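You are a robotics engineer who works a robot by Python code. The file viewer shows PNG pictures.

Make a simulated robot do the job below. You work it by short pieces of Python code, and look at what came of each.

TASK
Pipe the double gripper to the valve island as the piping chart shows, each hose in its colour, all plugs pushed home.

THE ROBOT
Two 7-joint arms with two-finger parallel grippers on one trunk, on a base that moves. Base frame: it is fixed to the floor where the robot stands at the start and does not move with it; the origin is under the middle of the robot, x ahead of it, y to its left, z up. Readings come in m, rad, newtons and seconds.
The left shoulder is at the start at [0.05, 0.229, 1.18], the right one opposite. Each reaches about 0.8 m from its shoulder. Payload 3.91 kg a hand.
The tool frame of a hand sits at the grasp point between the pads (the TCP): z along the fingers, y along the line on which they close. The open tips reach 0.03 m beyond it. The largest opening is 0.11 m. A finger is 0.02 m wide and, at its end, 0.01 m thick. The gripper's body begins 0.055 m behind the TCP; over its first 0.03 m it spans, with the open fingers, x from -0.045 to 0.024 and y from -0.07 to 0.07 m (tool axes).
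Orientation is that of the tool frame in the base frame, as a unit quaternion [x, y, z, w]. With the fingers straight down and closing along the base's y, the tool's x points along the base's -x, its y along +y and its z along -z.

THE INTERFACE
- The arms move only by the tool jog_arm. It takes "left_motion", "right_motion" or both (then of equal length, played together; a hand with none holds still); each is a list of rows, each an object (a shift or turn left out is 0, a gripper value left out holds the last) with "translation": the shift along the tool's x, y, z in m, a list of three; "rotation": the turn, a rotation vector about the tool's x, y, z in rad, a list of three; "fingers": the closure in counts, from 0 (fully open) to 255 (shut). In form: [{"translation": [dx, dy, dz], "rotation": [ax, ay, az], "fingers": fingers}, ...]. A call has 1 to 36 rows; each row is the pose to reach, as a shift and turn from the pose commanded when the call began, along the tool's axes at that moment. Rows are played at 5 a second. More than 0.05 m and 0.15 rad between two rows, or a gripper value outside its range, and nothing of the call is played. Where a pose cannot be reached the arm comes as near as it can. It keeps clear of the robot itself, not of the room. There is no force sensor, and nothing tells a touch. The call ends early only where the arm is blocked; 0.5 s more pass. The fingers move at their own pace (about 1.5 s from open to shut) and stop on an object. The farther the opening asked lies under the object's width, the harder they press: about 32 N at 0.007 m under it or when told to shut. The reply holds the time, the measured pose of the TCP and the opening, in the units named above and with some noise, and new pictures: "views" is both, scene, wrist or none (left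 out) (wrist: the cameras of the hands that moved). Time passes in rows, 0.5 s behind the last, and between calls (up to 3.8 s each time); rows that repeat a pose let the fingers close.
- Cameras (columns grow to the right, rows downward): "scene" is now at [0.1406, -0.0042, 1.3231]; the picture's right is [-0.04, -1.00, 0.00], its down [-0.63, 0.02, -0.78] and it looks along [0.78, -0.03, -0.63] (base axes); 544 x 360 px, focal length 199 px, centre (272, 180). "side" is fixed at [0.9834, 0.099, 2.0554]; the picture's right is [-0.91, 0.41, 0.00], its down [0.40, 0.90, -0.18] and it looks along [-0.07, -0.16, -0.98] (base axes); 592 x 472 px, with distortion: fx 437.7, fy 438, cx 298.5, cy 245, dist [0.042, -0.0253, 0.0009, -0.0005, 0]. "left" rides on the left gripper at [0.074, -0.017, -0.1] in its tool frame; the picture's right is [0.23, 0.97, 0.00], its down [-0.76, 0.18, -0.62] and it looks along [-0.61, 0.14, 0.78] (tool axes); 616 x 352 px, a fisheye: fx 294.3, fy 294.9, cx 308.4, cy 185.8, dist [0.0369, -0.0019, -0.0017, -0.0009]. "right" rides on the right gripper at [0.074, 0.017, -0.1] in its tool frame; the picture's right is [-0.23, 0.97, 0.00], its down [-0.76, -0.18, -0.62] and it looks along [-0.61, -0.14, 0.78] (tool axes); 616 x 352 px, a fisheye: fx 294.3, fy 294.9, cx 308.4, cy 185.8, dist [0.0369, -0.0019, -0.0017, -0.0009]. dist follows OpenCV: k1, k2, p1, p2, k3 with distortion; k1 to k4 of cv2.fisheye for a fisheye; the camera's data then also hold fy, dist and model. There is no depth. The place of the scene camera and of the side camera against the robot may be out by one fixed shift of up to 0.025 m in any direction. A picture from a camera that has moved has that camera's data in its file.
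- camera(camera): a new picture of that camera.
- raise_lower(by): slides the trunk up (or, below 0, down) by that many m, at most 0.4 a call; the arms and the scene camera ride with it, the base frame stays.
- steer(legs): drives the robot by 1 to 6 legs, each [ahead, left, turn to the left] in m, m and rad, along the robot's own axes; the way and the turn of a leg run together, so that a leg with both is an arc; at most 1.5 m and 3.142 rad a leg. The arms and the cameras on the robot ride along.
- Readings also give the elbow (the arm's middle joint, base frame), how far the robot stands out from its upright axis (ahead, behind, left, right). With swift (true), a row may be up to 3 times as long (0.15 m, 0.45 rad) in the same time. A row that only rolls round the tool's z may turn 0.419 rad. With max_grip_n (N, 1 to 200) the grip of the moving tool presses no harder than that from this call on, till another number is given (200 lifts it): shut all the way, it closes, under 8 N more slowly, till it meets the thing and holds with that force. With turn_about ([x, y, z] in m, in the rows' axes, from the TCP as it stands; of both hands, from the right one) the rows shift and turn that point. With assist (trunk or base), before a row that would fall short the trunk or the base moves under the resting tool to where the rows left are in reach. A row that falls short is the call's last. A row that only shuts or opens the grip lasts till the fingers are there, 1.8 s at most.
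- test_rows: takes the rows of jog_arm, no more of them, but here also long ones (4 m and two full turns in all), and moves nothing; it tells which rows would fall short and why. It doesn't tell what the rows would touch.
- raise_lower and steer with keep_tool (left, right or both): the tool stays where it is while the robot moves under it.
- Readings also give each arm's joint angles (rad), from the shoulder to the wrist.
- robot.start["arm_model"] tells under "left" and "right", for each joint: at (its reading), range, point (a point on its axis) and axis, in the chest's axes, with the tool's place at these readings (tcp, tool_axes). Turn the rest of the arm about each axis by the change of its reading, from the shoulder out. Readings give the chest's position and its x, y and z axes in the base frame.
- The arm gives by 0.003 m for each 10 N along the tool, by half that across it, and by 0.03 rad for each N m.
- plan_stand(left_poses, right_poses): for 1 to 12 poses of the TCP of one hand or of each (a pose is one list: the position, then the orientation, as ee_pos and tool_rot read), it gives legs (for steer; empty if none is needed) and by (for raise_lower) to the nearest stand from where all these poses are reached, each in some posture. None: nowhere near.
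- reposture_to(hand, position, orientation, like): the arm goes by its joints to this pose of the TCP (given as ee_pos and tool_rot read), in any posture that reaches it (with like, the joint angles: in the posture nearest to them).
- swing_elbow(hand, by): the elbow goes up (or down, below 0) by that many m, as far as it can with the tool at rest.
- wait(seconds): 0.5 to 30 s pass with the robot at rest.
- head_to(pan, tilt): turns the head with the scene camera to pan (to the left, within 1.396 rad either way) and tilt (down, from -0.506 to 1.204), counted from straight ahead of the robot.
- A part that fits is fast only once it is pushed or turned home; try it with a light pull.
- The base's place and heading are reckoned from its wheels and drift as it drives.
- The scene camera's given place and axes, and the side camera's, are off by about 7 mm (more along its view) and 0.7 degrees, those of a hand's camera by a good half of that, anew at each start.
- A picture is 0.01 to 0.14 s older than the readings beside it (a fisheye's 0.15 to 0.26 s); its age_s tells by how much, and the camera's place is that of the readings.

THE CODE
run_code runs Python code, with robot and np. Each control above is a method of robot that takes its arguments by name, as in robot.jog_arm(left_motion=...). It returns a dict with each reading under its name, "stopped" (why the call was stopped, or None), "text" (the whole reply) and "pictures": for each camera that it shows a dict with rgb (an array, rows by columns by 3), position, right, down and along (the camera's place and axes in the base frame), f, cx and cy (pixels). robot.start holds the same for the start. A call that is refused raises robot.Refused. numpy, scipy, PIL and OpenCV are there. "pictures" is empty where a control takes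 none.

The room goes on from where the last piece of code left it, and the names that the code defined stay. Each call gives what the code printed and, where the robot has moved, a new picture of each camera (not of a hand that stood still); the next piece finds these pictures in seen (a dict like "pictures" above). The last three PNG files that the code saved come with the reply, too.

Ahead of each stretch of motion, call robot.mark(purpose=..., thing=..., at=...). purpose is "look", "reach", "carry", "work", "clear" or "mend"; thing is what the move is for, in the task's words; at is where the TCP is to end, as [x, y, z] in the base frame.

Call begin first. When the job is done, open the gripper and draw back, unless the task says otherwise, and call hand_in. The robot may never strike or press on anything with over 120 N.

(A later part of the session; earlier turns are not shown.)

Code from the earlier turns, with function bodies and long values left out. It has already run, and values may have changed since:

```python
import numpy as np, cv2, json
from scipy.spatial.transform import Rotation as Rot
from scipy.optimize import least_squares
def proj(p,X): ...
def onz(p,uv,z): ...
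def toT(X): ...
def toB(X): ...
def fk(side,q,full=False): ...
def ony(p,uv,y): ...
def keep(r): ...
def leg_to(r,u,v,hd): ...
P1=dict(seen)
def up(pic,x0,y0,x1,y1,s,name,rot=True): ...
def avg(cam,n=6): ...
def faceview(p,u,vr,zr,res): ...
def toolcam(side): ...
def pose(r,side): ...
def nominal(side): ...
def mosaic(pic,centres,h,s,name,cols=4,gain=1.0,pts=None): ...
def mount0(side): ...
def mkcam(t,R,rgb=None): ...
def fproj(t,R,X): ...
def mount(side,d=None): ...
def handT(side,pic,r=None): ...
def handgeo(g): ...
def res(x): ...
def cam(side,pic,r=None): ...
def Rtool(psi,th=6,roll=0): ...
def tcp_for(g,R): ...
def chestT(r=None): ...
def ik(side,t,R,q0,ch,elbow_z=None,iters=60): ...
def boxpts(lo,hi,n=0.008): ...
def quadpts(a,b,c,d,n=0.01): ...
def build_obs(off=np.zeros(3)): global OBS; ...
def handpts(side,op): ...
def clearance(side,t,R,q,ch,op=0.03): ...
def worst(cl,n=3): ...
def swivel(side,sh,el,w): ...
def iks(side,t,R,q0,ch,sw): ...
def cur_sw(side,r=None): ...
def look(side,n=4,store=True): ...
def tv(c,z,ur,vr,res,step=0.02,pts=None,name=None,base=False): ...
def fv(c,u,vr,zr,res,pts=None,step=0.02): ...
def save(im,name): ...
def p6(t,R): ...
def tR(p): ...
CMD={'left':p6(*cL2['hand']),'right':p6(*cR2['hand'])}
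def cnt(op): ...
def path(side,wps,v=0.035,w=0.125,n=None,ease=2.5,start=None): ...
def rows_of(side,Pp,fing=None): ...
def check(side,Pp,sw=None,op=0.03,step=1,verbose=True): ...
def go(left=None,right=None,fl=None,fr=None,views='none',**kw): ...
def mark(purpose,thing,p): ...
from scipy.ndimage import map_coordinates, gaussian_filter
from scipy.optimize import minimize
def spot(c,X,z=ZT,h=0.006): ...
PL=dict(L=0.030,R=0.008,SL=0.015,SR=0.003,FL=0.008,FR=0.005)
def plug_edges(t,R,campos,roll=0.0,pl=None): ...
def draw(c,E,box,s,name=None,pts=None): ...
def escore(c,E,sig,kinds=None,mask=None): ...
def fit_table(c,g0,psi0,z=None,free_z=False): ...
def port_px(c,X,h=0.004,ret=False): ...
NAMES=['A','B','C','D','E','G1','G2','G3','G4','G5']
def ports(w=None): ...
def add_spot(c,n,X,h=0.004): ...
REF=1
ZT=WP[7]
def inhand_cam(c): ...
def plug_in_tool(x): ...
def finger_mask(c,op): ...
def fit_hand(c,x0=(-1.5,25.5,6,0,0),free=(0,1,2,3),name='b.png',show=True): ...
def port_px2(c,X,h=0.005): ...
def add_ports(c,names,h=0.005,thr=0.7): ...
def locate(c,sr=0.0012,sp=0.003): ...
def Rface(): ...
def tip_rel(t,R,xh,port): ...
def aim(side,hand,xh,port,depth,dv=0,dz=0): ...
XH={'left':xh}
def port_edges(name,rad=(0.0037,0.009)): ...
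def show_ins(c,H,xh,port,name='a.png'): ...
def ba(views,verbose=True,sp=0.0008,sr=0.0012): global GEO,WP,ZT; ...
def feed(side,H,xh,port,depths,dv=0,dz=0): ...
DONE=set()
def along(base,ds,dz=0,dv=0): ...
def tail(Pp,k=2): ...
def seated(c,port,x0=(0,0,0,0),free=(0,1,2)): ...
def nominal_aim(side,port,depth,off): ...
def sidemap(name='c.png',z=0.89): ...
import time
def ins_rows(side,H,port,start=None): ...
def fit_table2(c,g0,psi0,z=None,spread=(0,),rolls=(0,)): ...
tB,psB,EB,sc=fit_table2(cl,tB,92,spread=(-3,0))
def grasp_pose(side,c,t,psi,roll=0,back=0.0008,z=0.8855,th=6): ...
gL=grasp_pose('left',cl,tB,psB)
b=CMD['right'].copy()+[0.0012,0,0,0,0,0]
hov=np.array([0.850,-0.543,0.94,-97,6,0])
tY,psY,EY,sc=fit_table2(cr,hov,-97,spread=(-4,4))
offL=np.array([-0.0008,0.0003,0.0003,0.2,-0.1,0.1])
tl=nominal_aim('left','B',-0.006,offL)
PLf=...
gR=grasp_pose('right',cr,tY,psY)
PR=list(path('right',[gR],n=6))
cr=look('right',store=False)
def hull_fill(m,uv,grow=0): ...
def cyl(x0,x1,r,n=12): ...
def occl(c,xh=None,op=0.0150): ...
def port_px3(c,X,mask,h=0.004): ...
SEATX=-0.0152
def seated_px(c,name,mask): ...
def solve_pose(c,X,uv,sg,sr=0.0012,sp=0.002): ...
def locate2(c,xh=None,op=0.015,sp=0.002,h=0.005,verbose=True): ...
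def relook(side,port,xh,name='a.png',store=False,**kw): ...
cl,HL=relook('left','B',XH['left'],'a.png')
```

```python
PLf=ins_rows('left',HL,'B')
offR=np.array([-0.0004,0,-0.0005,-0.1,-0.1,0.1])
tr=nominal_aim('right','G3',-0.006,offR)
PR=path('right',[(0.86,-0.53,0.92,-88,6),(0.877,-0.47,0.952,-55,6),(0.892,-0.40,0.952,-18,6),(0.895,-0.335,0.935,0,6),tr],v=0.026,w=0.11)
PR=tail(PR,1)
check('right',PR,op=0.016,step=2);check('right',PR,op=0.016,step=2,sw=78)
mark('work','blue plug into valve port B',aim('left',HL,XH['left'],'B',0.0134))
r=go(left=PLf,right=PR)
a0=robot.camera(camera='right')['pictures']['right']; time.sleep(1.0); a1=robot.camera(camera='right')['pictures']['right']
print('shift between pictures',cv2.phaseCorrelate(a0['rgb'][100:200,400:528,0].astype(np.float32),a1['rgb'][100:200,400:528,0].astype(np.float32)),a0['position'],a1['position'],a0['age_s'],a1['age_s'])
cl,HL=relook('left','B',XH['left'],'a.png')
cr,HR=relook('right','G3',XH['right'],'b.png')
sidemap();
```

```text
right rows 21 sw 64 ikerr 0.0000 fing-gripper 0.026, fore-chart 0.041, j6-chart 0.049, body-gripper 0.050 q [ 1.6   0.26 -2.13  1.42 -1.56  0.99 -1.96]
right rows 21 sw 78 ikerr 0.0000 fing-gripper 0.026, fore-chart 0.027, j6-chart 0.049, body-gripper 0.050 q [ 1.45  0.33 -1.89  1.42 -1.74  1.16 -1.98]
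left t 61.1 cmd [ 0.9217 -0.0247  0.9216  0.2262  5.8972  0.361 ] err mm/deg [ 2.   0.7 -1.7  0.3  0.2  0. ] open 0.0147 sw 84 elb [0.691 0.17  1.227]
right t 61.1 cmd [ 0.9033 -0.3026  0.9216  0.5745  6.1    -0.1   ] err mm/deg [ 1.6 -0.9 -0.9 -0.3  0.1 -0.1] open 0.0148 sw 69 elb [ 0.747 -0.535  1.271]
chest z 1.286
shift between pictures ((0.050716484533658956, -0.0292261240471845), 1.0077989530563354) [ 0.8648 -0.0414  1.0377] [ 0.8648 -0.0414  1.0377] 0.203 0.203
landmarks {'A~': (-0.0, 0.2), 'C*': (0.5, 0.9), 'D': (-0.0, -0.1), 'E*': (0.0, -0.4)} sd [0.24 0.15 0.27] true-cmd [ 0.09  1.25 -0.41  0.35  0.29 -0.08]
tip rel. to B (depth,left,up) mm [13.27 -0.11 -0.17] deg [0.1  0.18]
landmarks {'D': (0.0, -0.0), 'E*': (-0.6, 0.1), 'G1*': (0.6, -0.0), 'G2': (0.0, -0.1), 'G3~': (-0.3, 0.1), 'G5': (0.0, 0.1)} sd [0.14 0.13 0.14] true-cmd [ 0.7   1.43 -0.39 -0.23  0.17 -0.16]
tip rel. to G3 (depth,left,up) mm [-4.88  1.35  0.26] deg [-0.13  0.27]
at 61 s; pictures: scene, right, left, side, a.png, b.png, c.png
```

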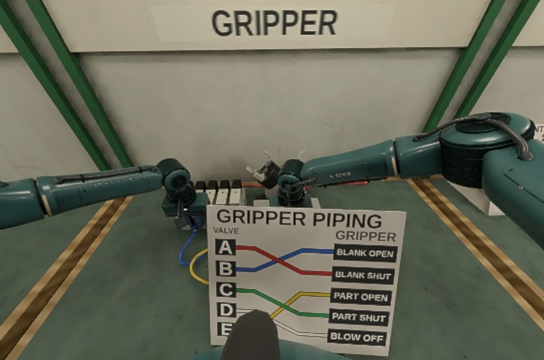

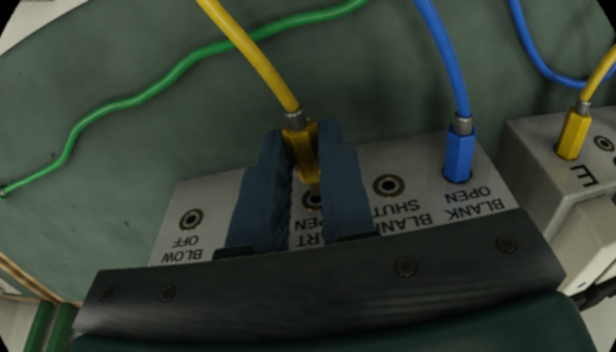

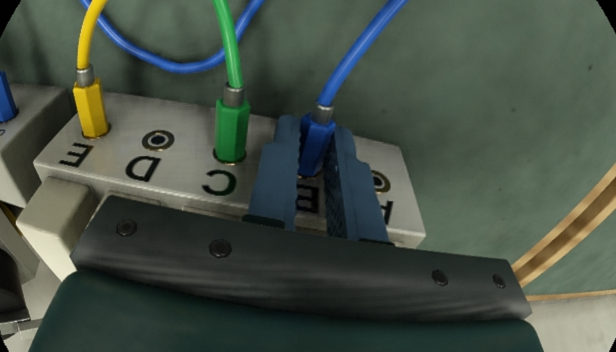

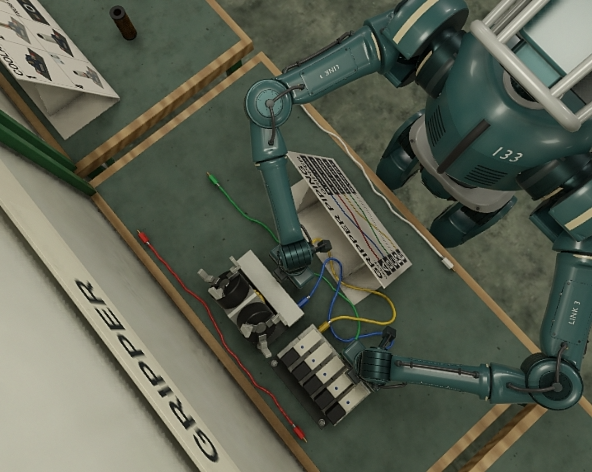

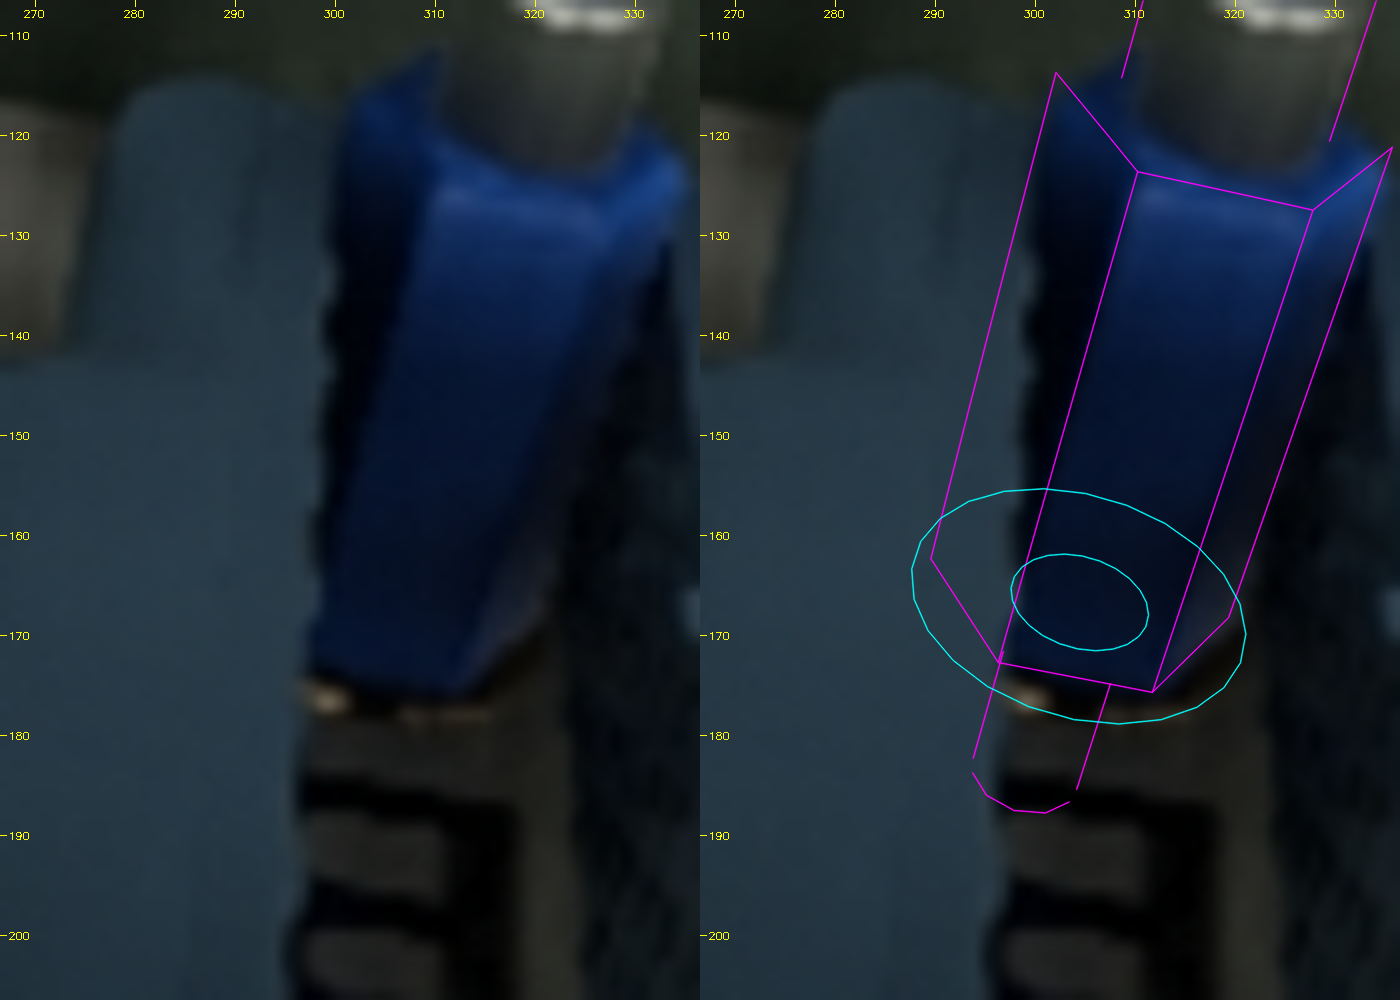

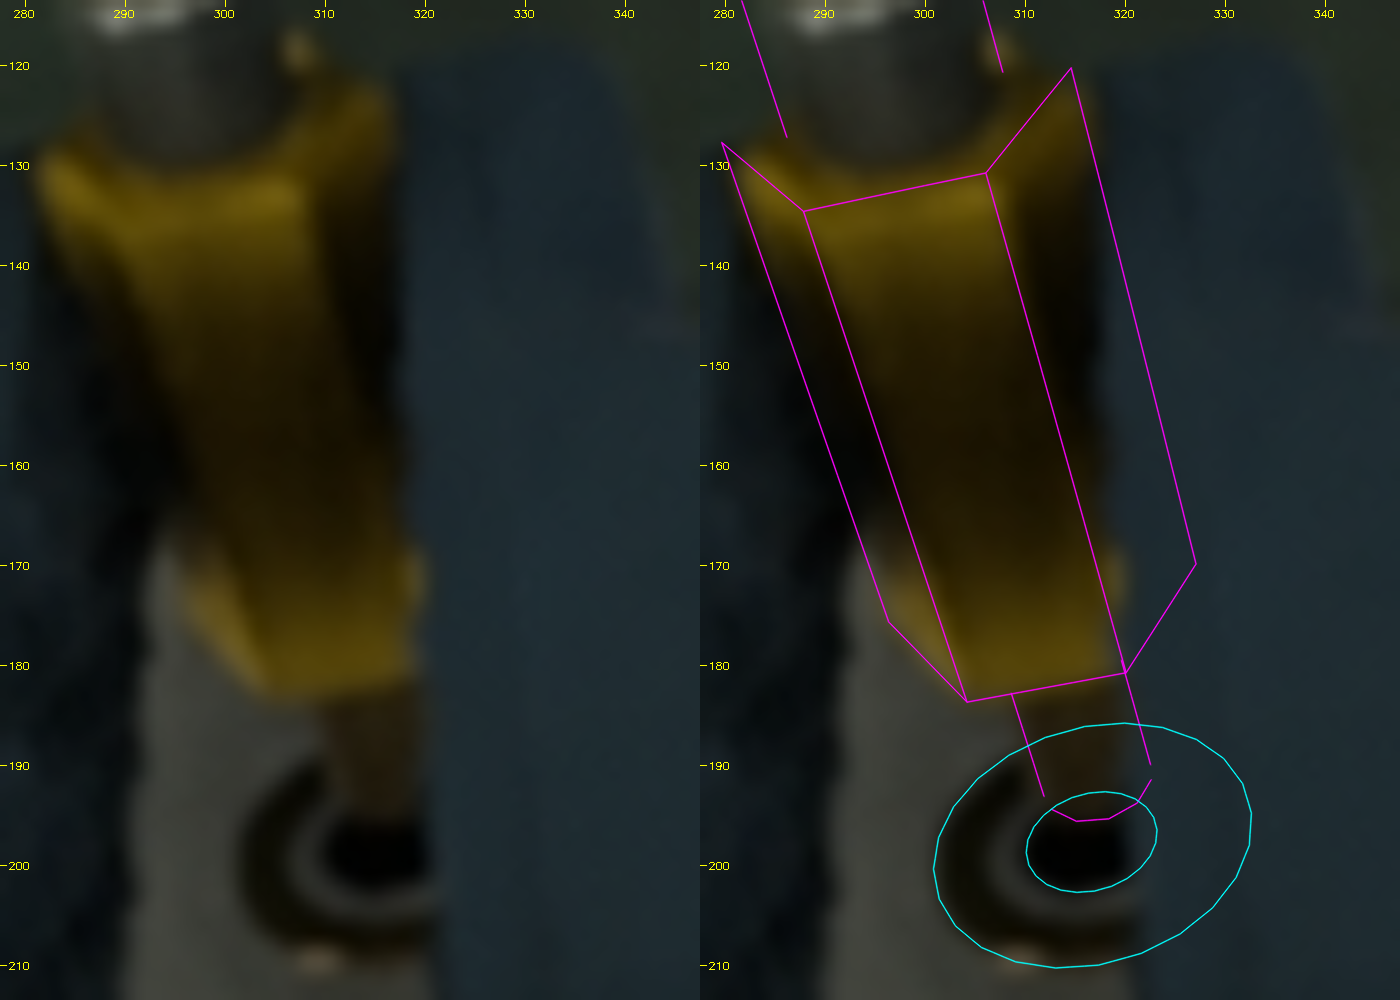

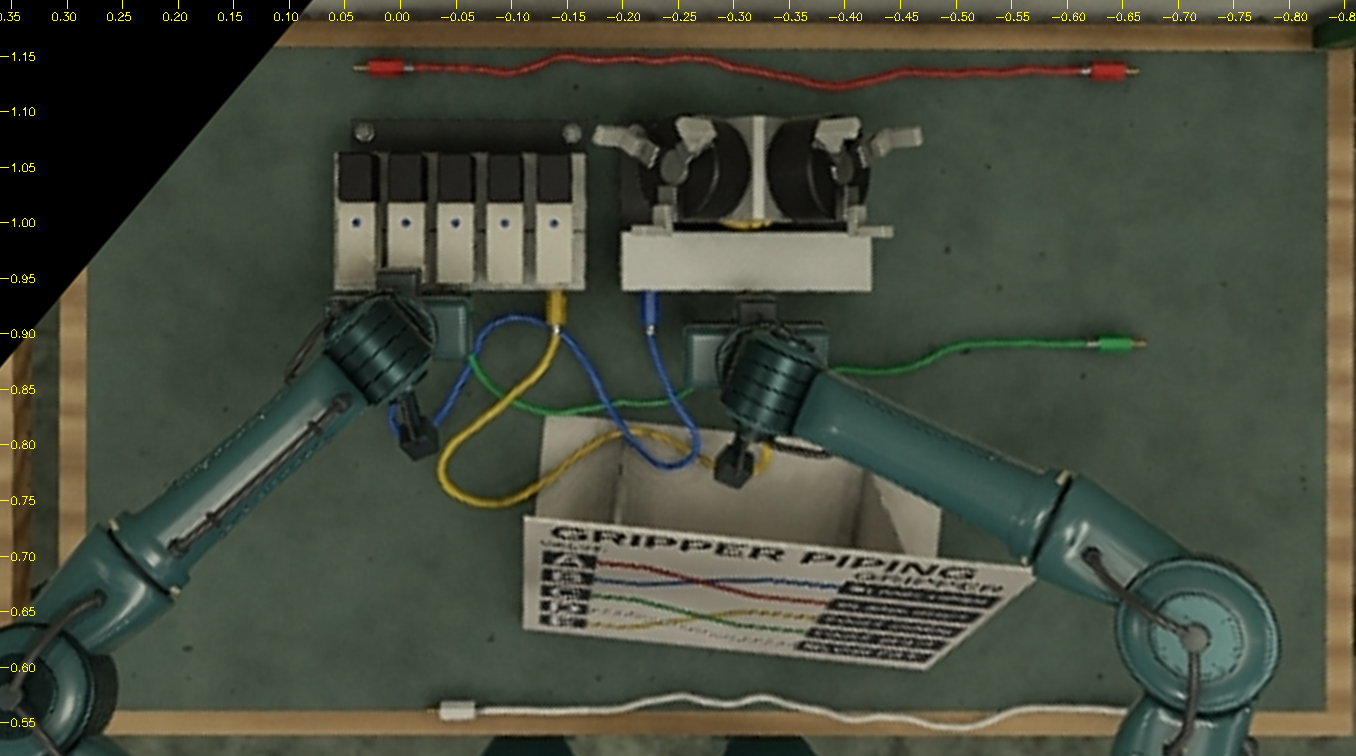

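```python
DONE.add('B')
XH['right'][0]=-2.2; XH['right'][3]=-0.55
PR=ins_rows('right',HR,'G3')
b=CMD['left'].copy()+[0.0012,0,0,0,0,0]
PLf=[b]*3+list(path('left',[b+[-0.004,0,0.03,0,0,0],(0.86,0.01,1.0,15,6),(0.76,0.05,1.02,45,6)],start=b))
check('left',np.array(PLf),op=0.03,step=2); print(len(PR),len(PLf))
mark('work','yellow plug into PART OPEN',aim('right',HR,XH['right'],'G3',0.0134))
r=go(left=PLf,right=PR,fl=cnt(0.030))
cr,HR=relook('right','G3',XH['right'],'b.png')
cl=look('left',store=False)
p=robot.camera(camera='side')['pictures']['side']; SIDE1=p
save(np.hstack([cv2.resize(np.ascontiguousarray(P1['side']['rgb'][60:270,370:592]),None,fx=3.2,fy=3.2,interpolation=cv2.INTER_CUBIC),cv2.resize(np.ascontiguousarray(p['rgb'][60:270,370:592]),None,fx=3.2,fy=3.2,interpolation=cv2.INTER_CUBIC)]),'a.png')
```

```text
left rows 14 sw 84 ikerr 0.0000 fing-valve 0.006, body-valve 0.016, wrist-valve 0.031, cam-chart 0.064 q [ 1.6   1.2  -1.79  2.22  1.36 -1.43  1.81]
13 14
left t 64.3 cmd [ 0.76  0.05  1.02 45.    6.    0.  ] err mm/deg [ 0.1  1.8 -1.1 -0.1 -0.2 -0.3] open 0.0308 sw 87 elb [0.567 0.276 1.269]
right t 64.3 cmd [ 0.9206 -0.304   0.9215  0.7089  5.8321  0.1563] err mm/deg [ 1.9  1.6 -1.4  0.1  0.3  0.2] open 0.0148 sw 70 elb [ 0.751 -0.534  1.264]
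chest z 1.286
landmarks {'E*': (-1.2, 0.3), 'G1*': (0.2, 0.0), 'G2': (0.0, -0.1), 'G4~': (-0.2, 0.1), 'G5': (0.0, 0.1)} sd [0.16 0.11 0.18] true-cmd [ 0.01  1.21 -0.14  0.06  0.26  0.28]
tip rel. to G3 (depth,left,up) mm [11.2  -0.05  0.3 ] deg [0.3  0.09]
at 64 s; pictures: scene, right, left, side, b.png, a.png
```

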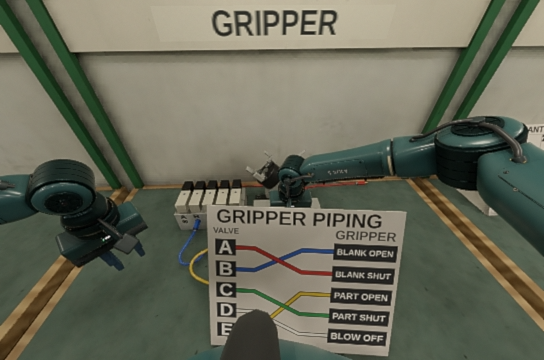

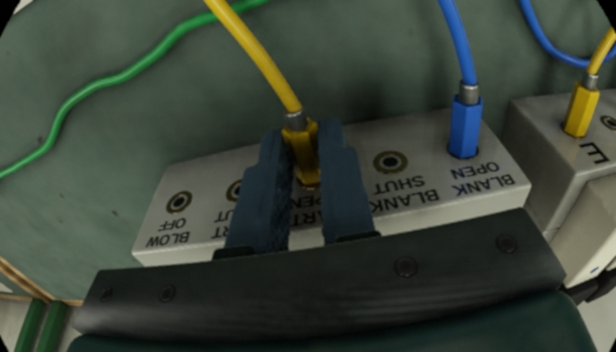

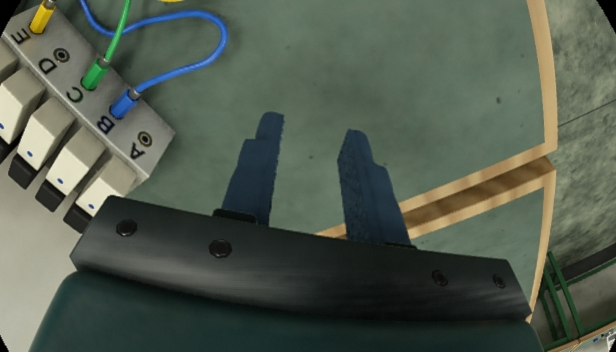

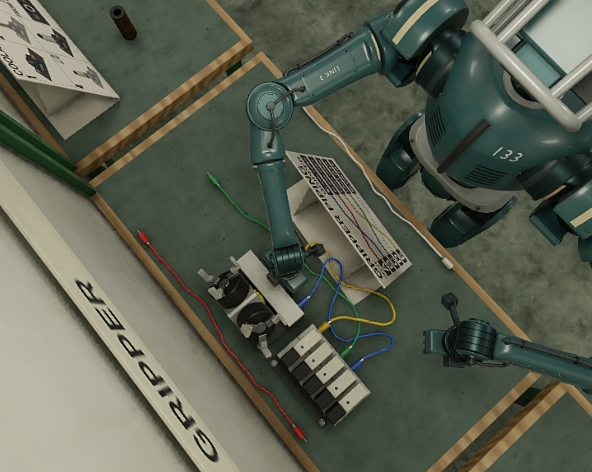

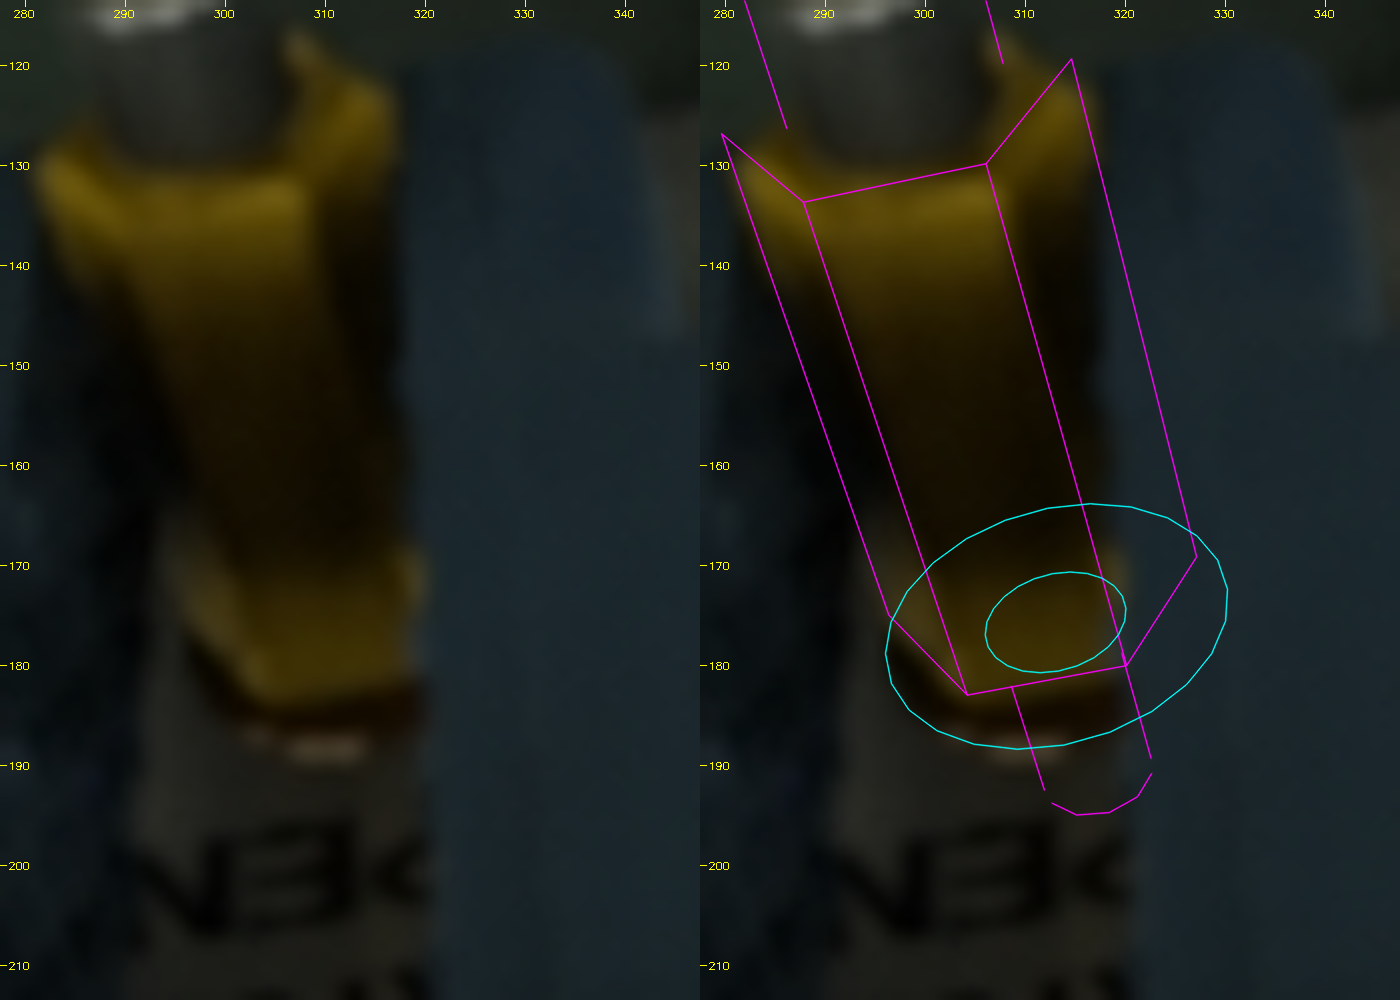

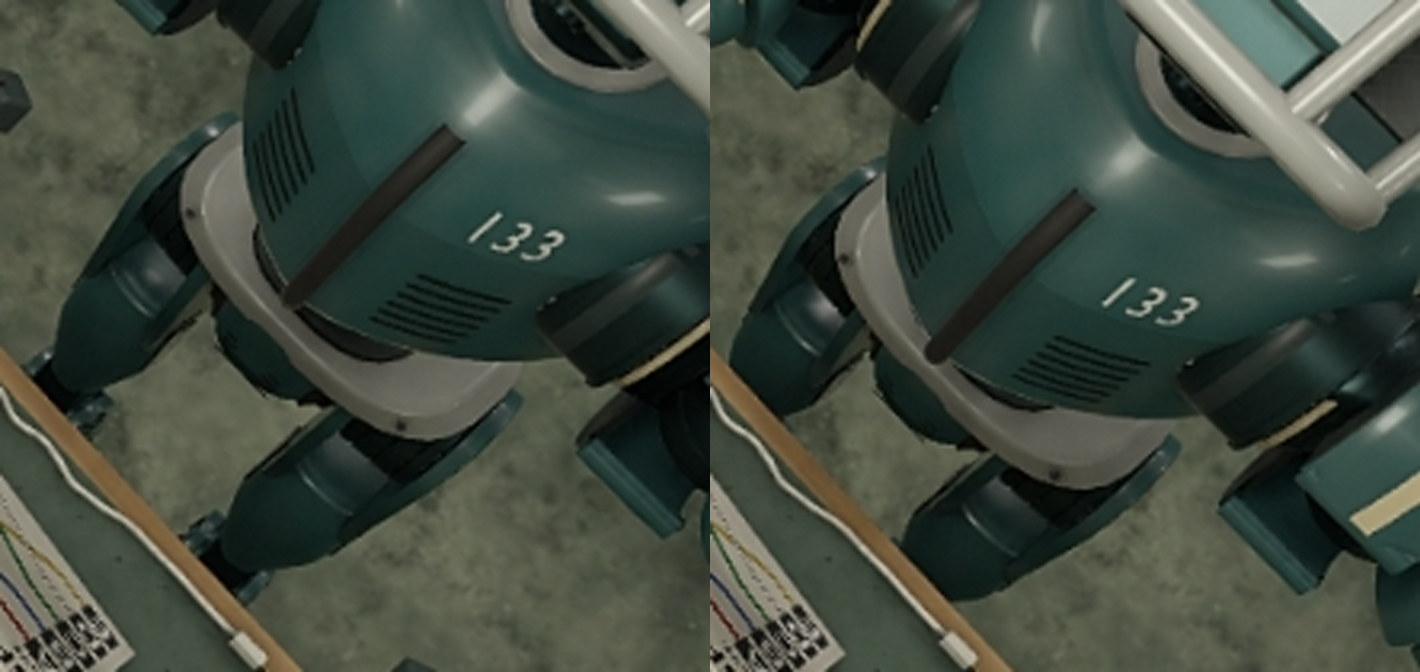

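```python
base=CMD['right'].copy()
mark('work','yellow plug into PART OPEN',base+[0.002,0,0,0,0,0])
r=go(right=along(base,[0.0025,0.005,0.007,0.008,0.008,0.008]))
cr,HR=relook('right','G3',XH['right'],'a.png')
```

```text
right t 65.6 cmd [ 0.9286 -0.304   0.9215  0.7089  5.8321  0.1563] err mm/deg [-4.9 -0.4 -1.4  0.1 -0.3  0.1] open 0.0148 sw 70 elb [ 0.75  -0.53   1.263]
chest z 1.2857
landmarks {'E*': (-1.2, 0.5), 'G1*': (0.3, 0.1), 'G2': (0.0, -0.1), 'G4~': (-0.2, 0.2), 'G5': (0.0, 0.1)} sd [0.16 0.11 0.17] true-cmd [-6.35  1.17  0.16  0.06 -0.46  0.17]
tip rel. to G3 (depth,left,up) mm [12.84 -0.04  0.2 ] deg [ 0.3  -0.62]
at 66 s; pictures: scene, side, a.png
```

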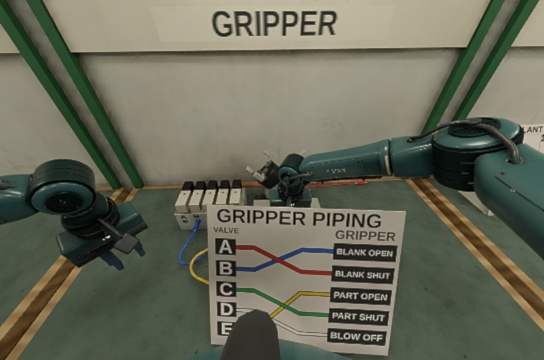

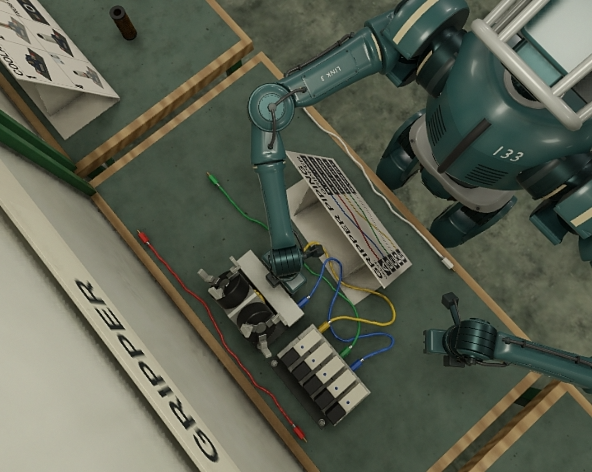

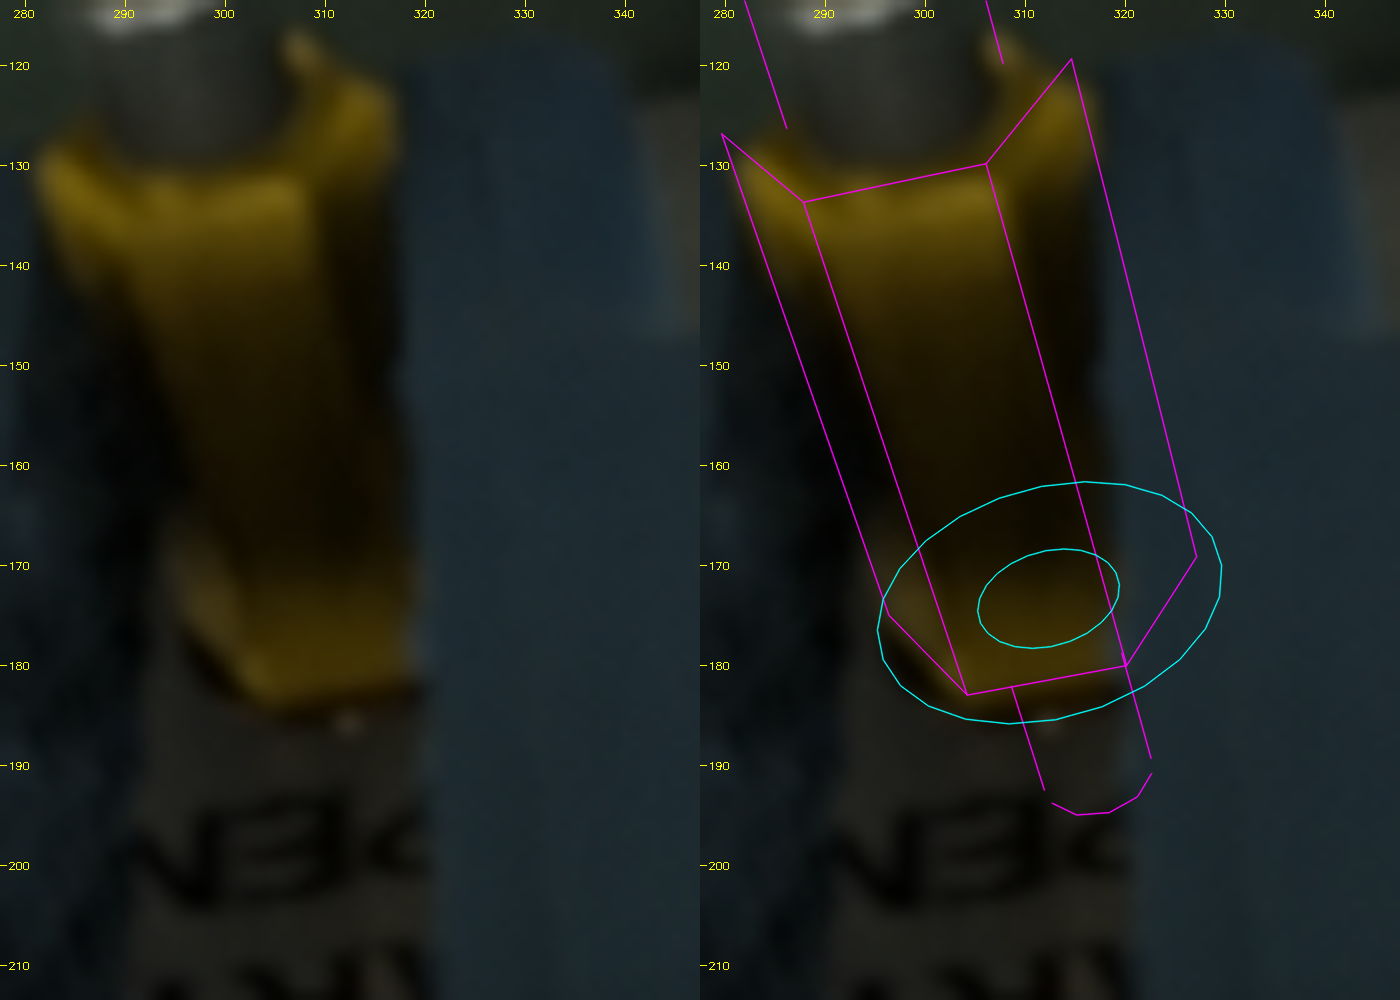

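```python
base=CMD['right'].copy()
r=go(right=along(base,[-0.004,-0.0075,-0.009,-0.009,-0.009]))
cr,HR=relook('right','G3',XH['right'],'a.png')
cl=look('left',store=False); cl['obs']={}; H=locate2(cl,None,op=0.03)
E=[]
for n in 'BCE':
    p=ports()[NAMES.index(n)]+Rface()@[SEATX,0,0]; E+=[e for e in plug_edges(p,Rface(),cl['position'],0,dict(PL,L=0.0294,R=0.0079,FR=0.0046)) if e[2] not in('stem','tip')]+port_edges(n,(0.009,))
save(np.hstack([draw(cl,[],(20,0,170,150),5),draw(cl,E,(20,0,170,150),5)]),'b.png')
```

```text
right t 66.7 cmd [ 0.9196 -0.304   0.9215  0.7089  5.8321  0.1563] err mm/deg [ 4.1 -0.3 -1.9  0.1  0.5  0.4] open 0.0148 sw 70 elb [ 0.75  -0.533  1.266]
chest z 1.2852
landmarks {'E*': (-0.9, 0.2), 'G1*': (0.3, 0.1), 'G2': (0.0, -0.2), 'G4~': (-0.2, 0.1), 'G5': (0.0, 0.1)} sd [0.16 0.11 0.17] true-cmd [ 2.83  1.26 -0.29 -0.    0.46  0.27]
tip rel. to G3 (depth,left,up) mm [13.03 -0.06  0.25] deg [0.23 0.29]
no landmarks
at 67 s; pictures: scene, side, a.png, b.png
```

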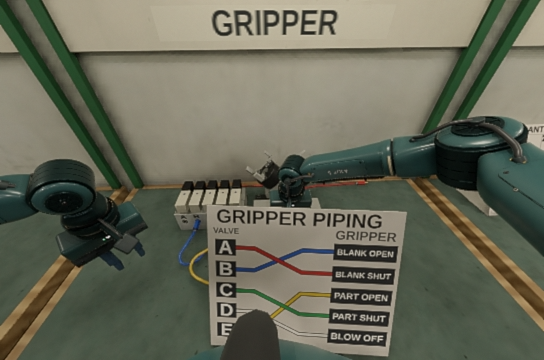

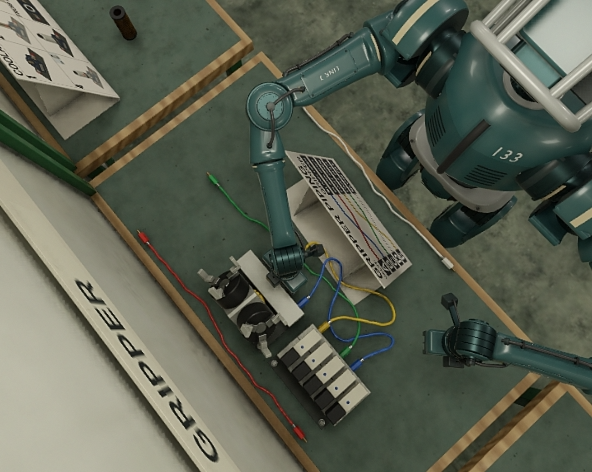

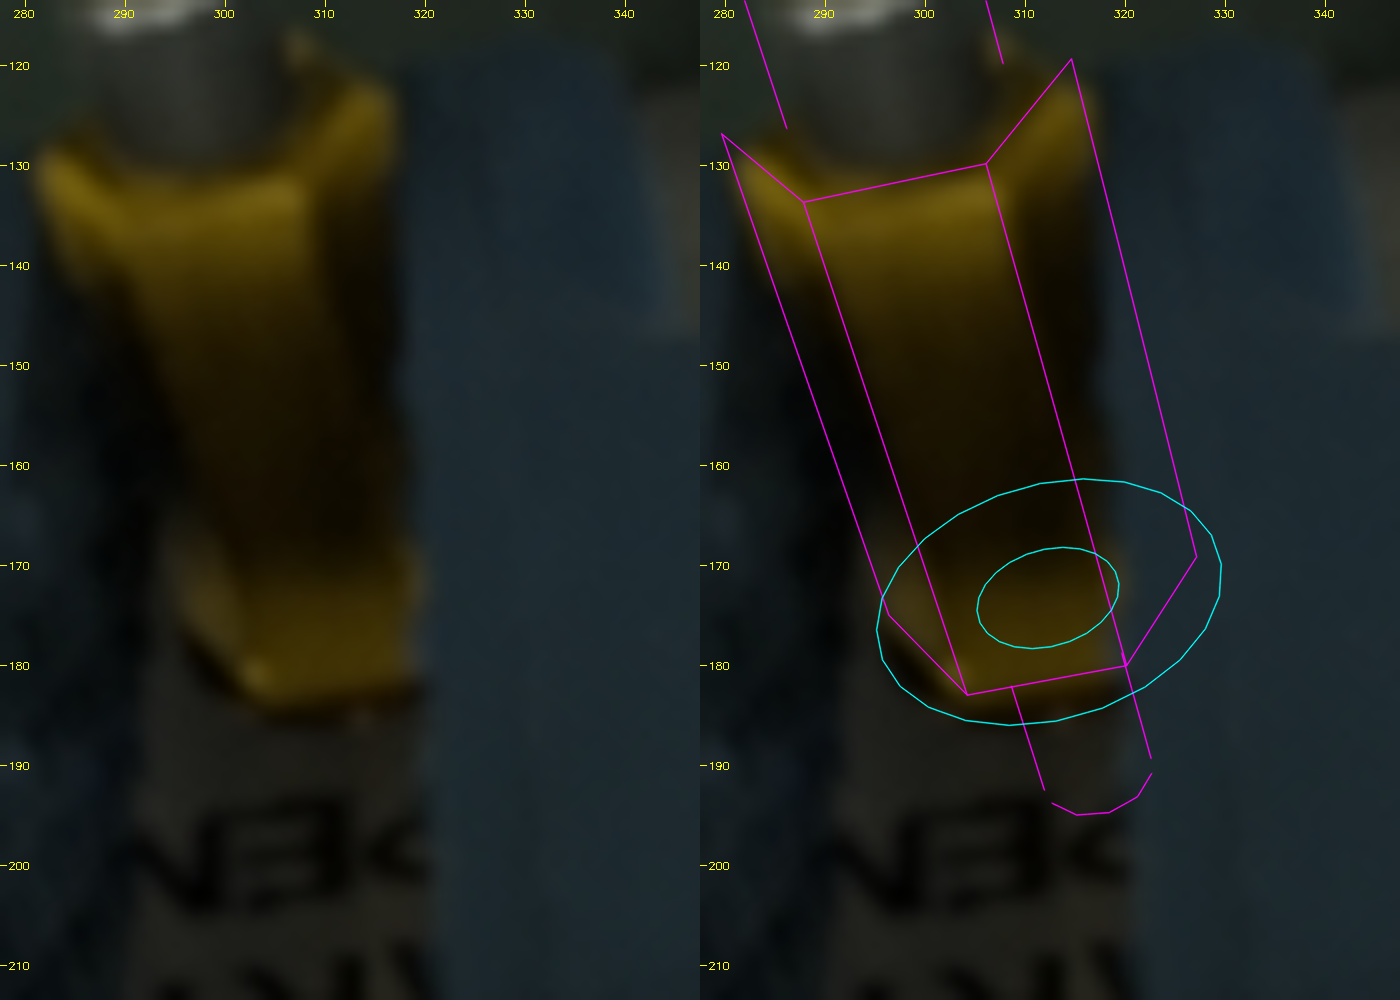

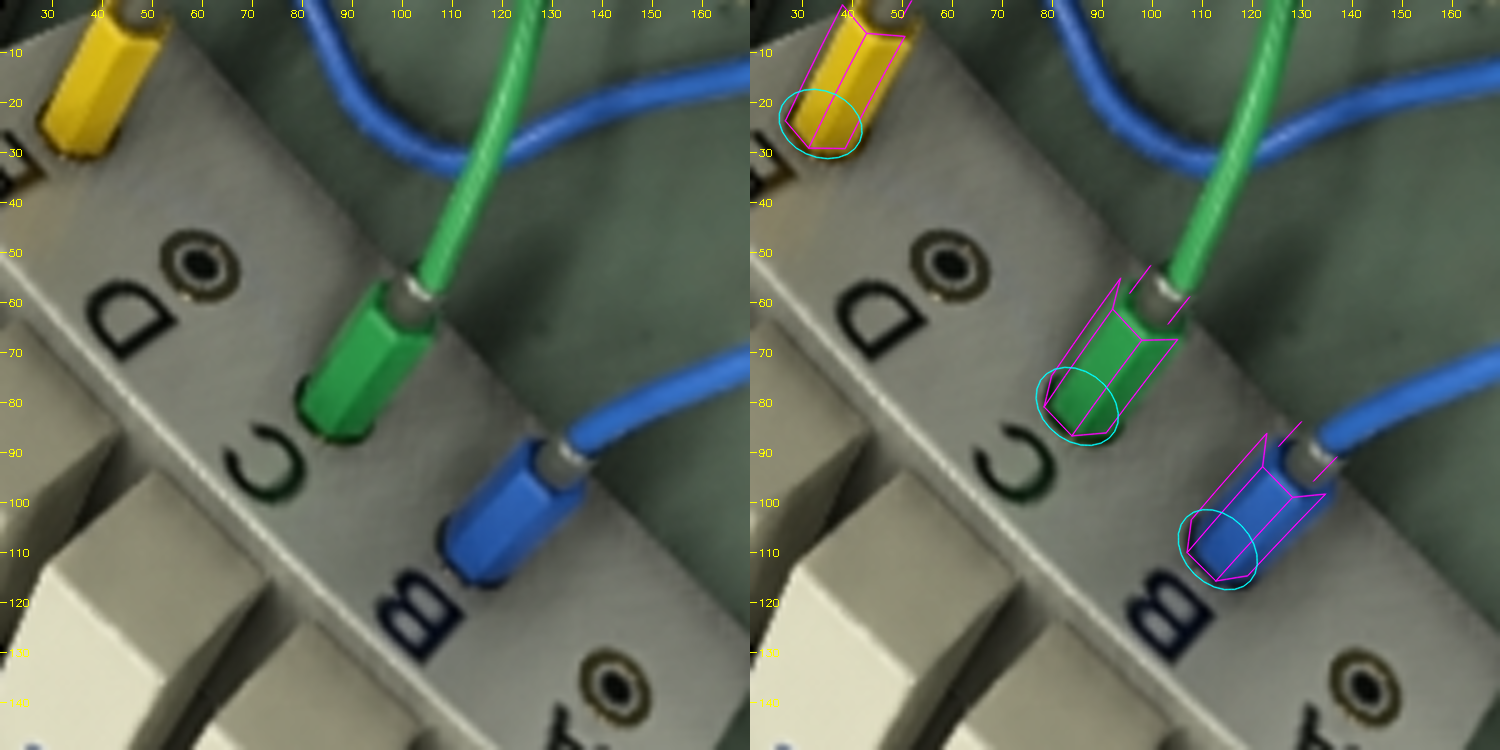

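```python
DONE.add('G3')
p=robot.camera(camera='side')['pictures']['side']
print([toT(onz(p,uv,0.886)) for uv in [(213.5,180.5),(207,172)]])
b=CMD['right'].copy()+[0.0025,0,0,0,0,0]
hov=np.array([0.892,-0.640,0.94,-90,6,0])
PR=tail([b]*3+list(path('right',[b+[-0.004,0,0.03,0,0,0],(0.905,-0.42,0.985,-25,6),(0.895,-0.58,0.975,-72,6),hov],start=b)),1)
check('right',np.array(PR),op=0.03,step=2,sw=75)
mark('reach','green hose gripper-end plug',hov)
r=go(right=PR,fr=cnt(0.030))
cr=look('right',store=False)
tG,psG,EG,sc=fit_table2(cr,hov,-90,spread=(-3,3)); print(tG,psG,sc)
draw(cr,EG,(220,20,400,200),4,'a.png'); sidemap();
```

```text
[array([ 0.8921, -0.6401,  0.886 ]), array([ 0.8904, -0.6712,  0.886 ])]
right rows 21 sw 75 ikerr 0.0000 fing-gripper 0.008, body-gripper 0.031, j6-gripper 0.033, wrist-gripper 0.034 q [ 1.49  1.01 -1.87  1.43 -1.66  1.24 -1.1 ]
right t 71.3 cmd [  0.892  -0.64    0.94  -90.      6.      0.   ] err mm/deg [ 1.   0.2 -0.8  0.1 -0.   0. ] open 0.0308 sw 66 elb [ 0.641 -0.708  1.288]
chest z 1.2841
[ 0.897  -0.6386  0.8861] -87.81810405958419 109.99902603554219
at 71 s; pictures: scene, right, side, a.png, c.png
```

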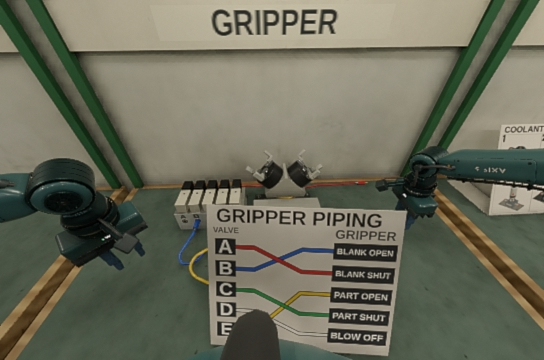

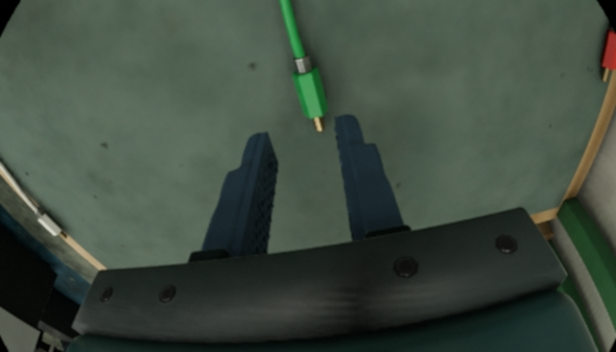

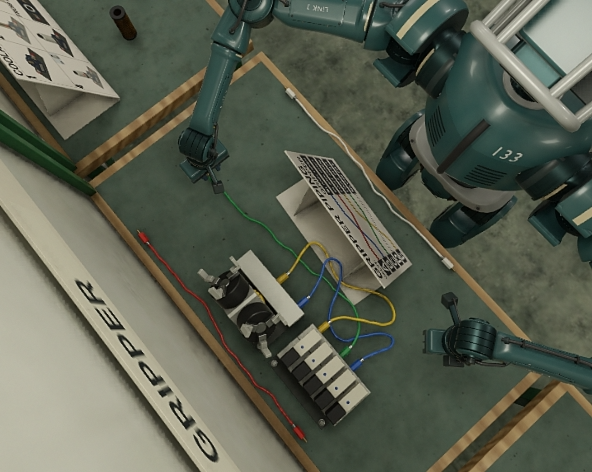

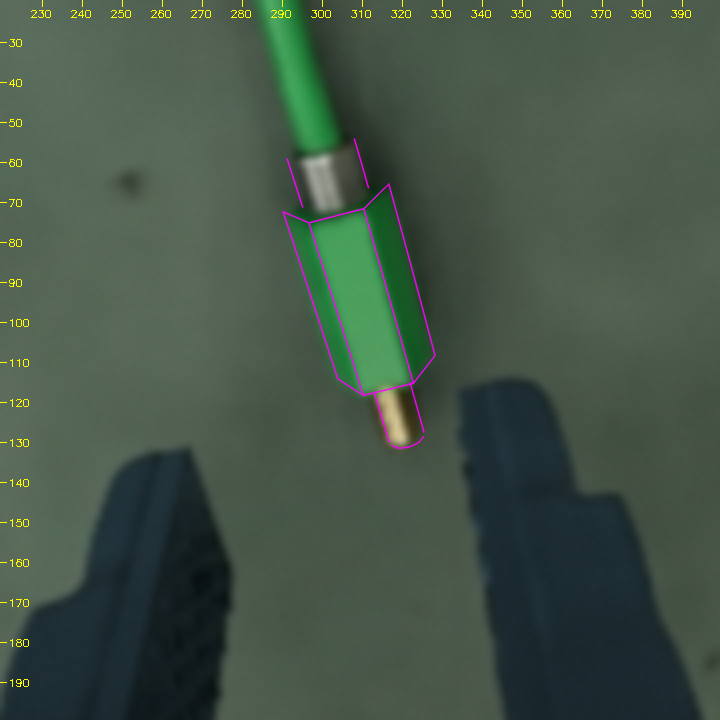

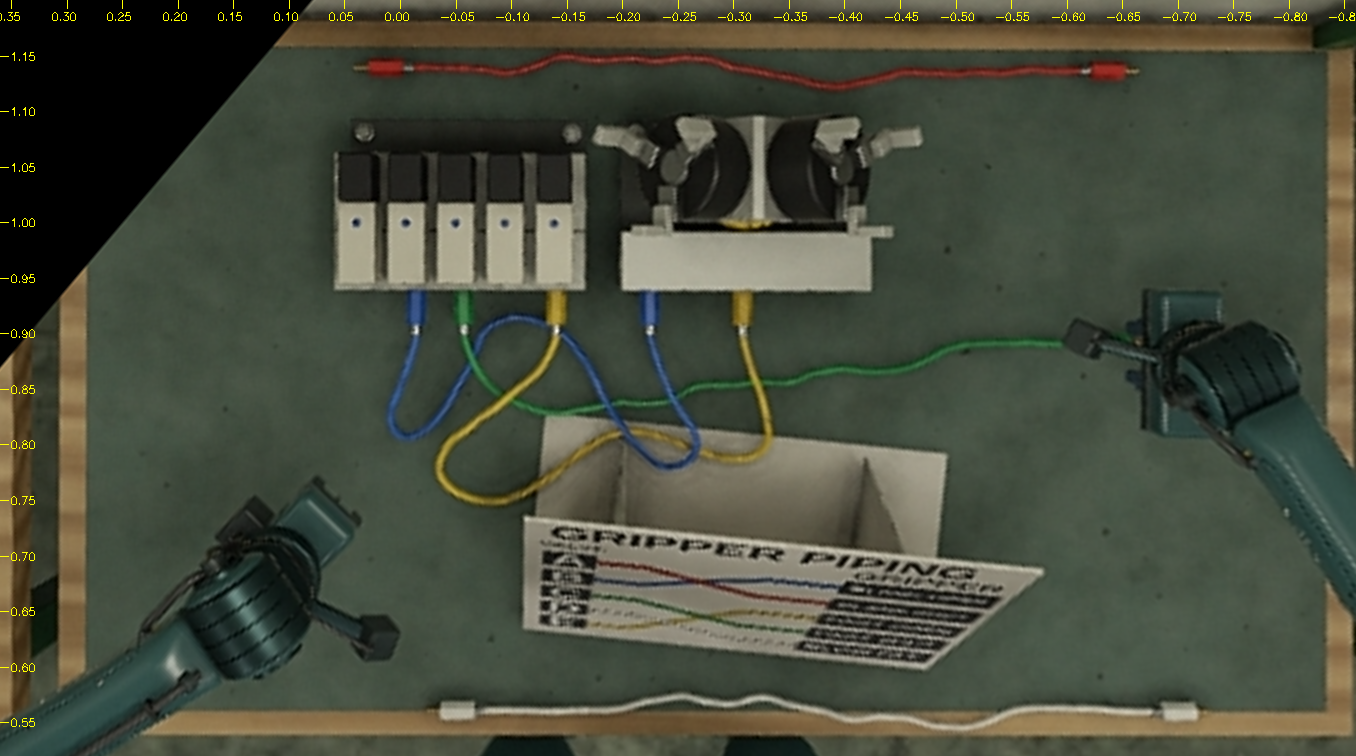

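```python
gR=grasp_pose('right',cr,tG,psG-1)
PR=list(path('right',[gR],n=6))
mark('reach','green hose gripper-end plug',gR)
r=go(right=PR+[gR],fr=[cnt(0.03)]*6+[255])
cr=look('right',store=False)
XH['right']=fit_hand(cr,x0=(-1.5,26.3,6,-0.55,0),free=(0,),name='b.png')
assert 0.013<r['right_opening']<0.017
offR=np.array([0.0,0.0012,-0.0003,-0.1,0.1,0.1])
tr=nominal_aim('right','G4',-0.0065,offR)
PR=tail(path('right',[(0.893,-0.62,0.92,-83,6),(0.88,-0.54,0.95,-55,6),(0.89,-0.45,0.95,-18,6),(0.895,-0.375,0.935,0,6),tr],v=0.028,w=0.11),1)
cl_=check('right',PR,op=0.016,step=2,sw=75); assert min(cl_.values())>0.012
mark('carry','green hose to PART SHUT',tr)
r=go(right=PR)
cr,HR=relook('right','G4',XH['right'],'a.png'); sidemap();
```

```text
right t 73.5 cmd [  0.8964  -0.6379   0.8855 -88.8181   6.       0.    ] err mm/deg [ 0.2 -1.3  0.1 -0.4 -0.  -0. ] open 0.0146 sw 61 elb [ 0.659 -0.695  1.269]
chest z 1.2849
in hand [ 0.52 26.3   6.   -0.55  0.  ] score 75.4 tip [-28.32  -0.55  29.33]
right rows 20 sw 75 ikerr 0.0000 fing-gripper 0.024, fore-chart 0.031, body-gripper 0.047, j6-gripper 0.049 q [ 1.49  0.43 -1.94  1.48 -1.71  1.12 -2.03]
right t 77.9 cmd [ 0.9059 -0.3439  0.9217  0.5745  5.9    -0.1   ] err mm/deg [ 1.7  1.3 -0.7 -0.3  0.1 -0.1] open 0.0146 sw 68 elb [ 0.742 -0.573  1.275]
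chest z 1.2837
landmarks {'G1*': (0.1, -0.1), 'G2': (-0.0, -0.0), 'G3*': (0.4, -1.0), 'G4~': (-0.0, 0.3)} sd [0.36 0.18 0.36] true-cmd [-0.52  0.97  0.42 -0.24 -0.03 -0.07]
tip rel. to G4 (depth,left,up) mm [-7.03 -0.29  0.66] deg [-0.14 -0.13]
at 78 s; pictures: scene, right, side, b.png, a.png, c.png
```

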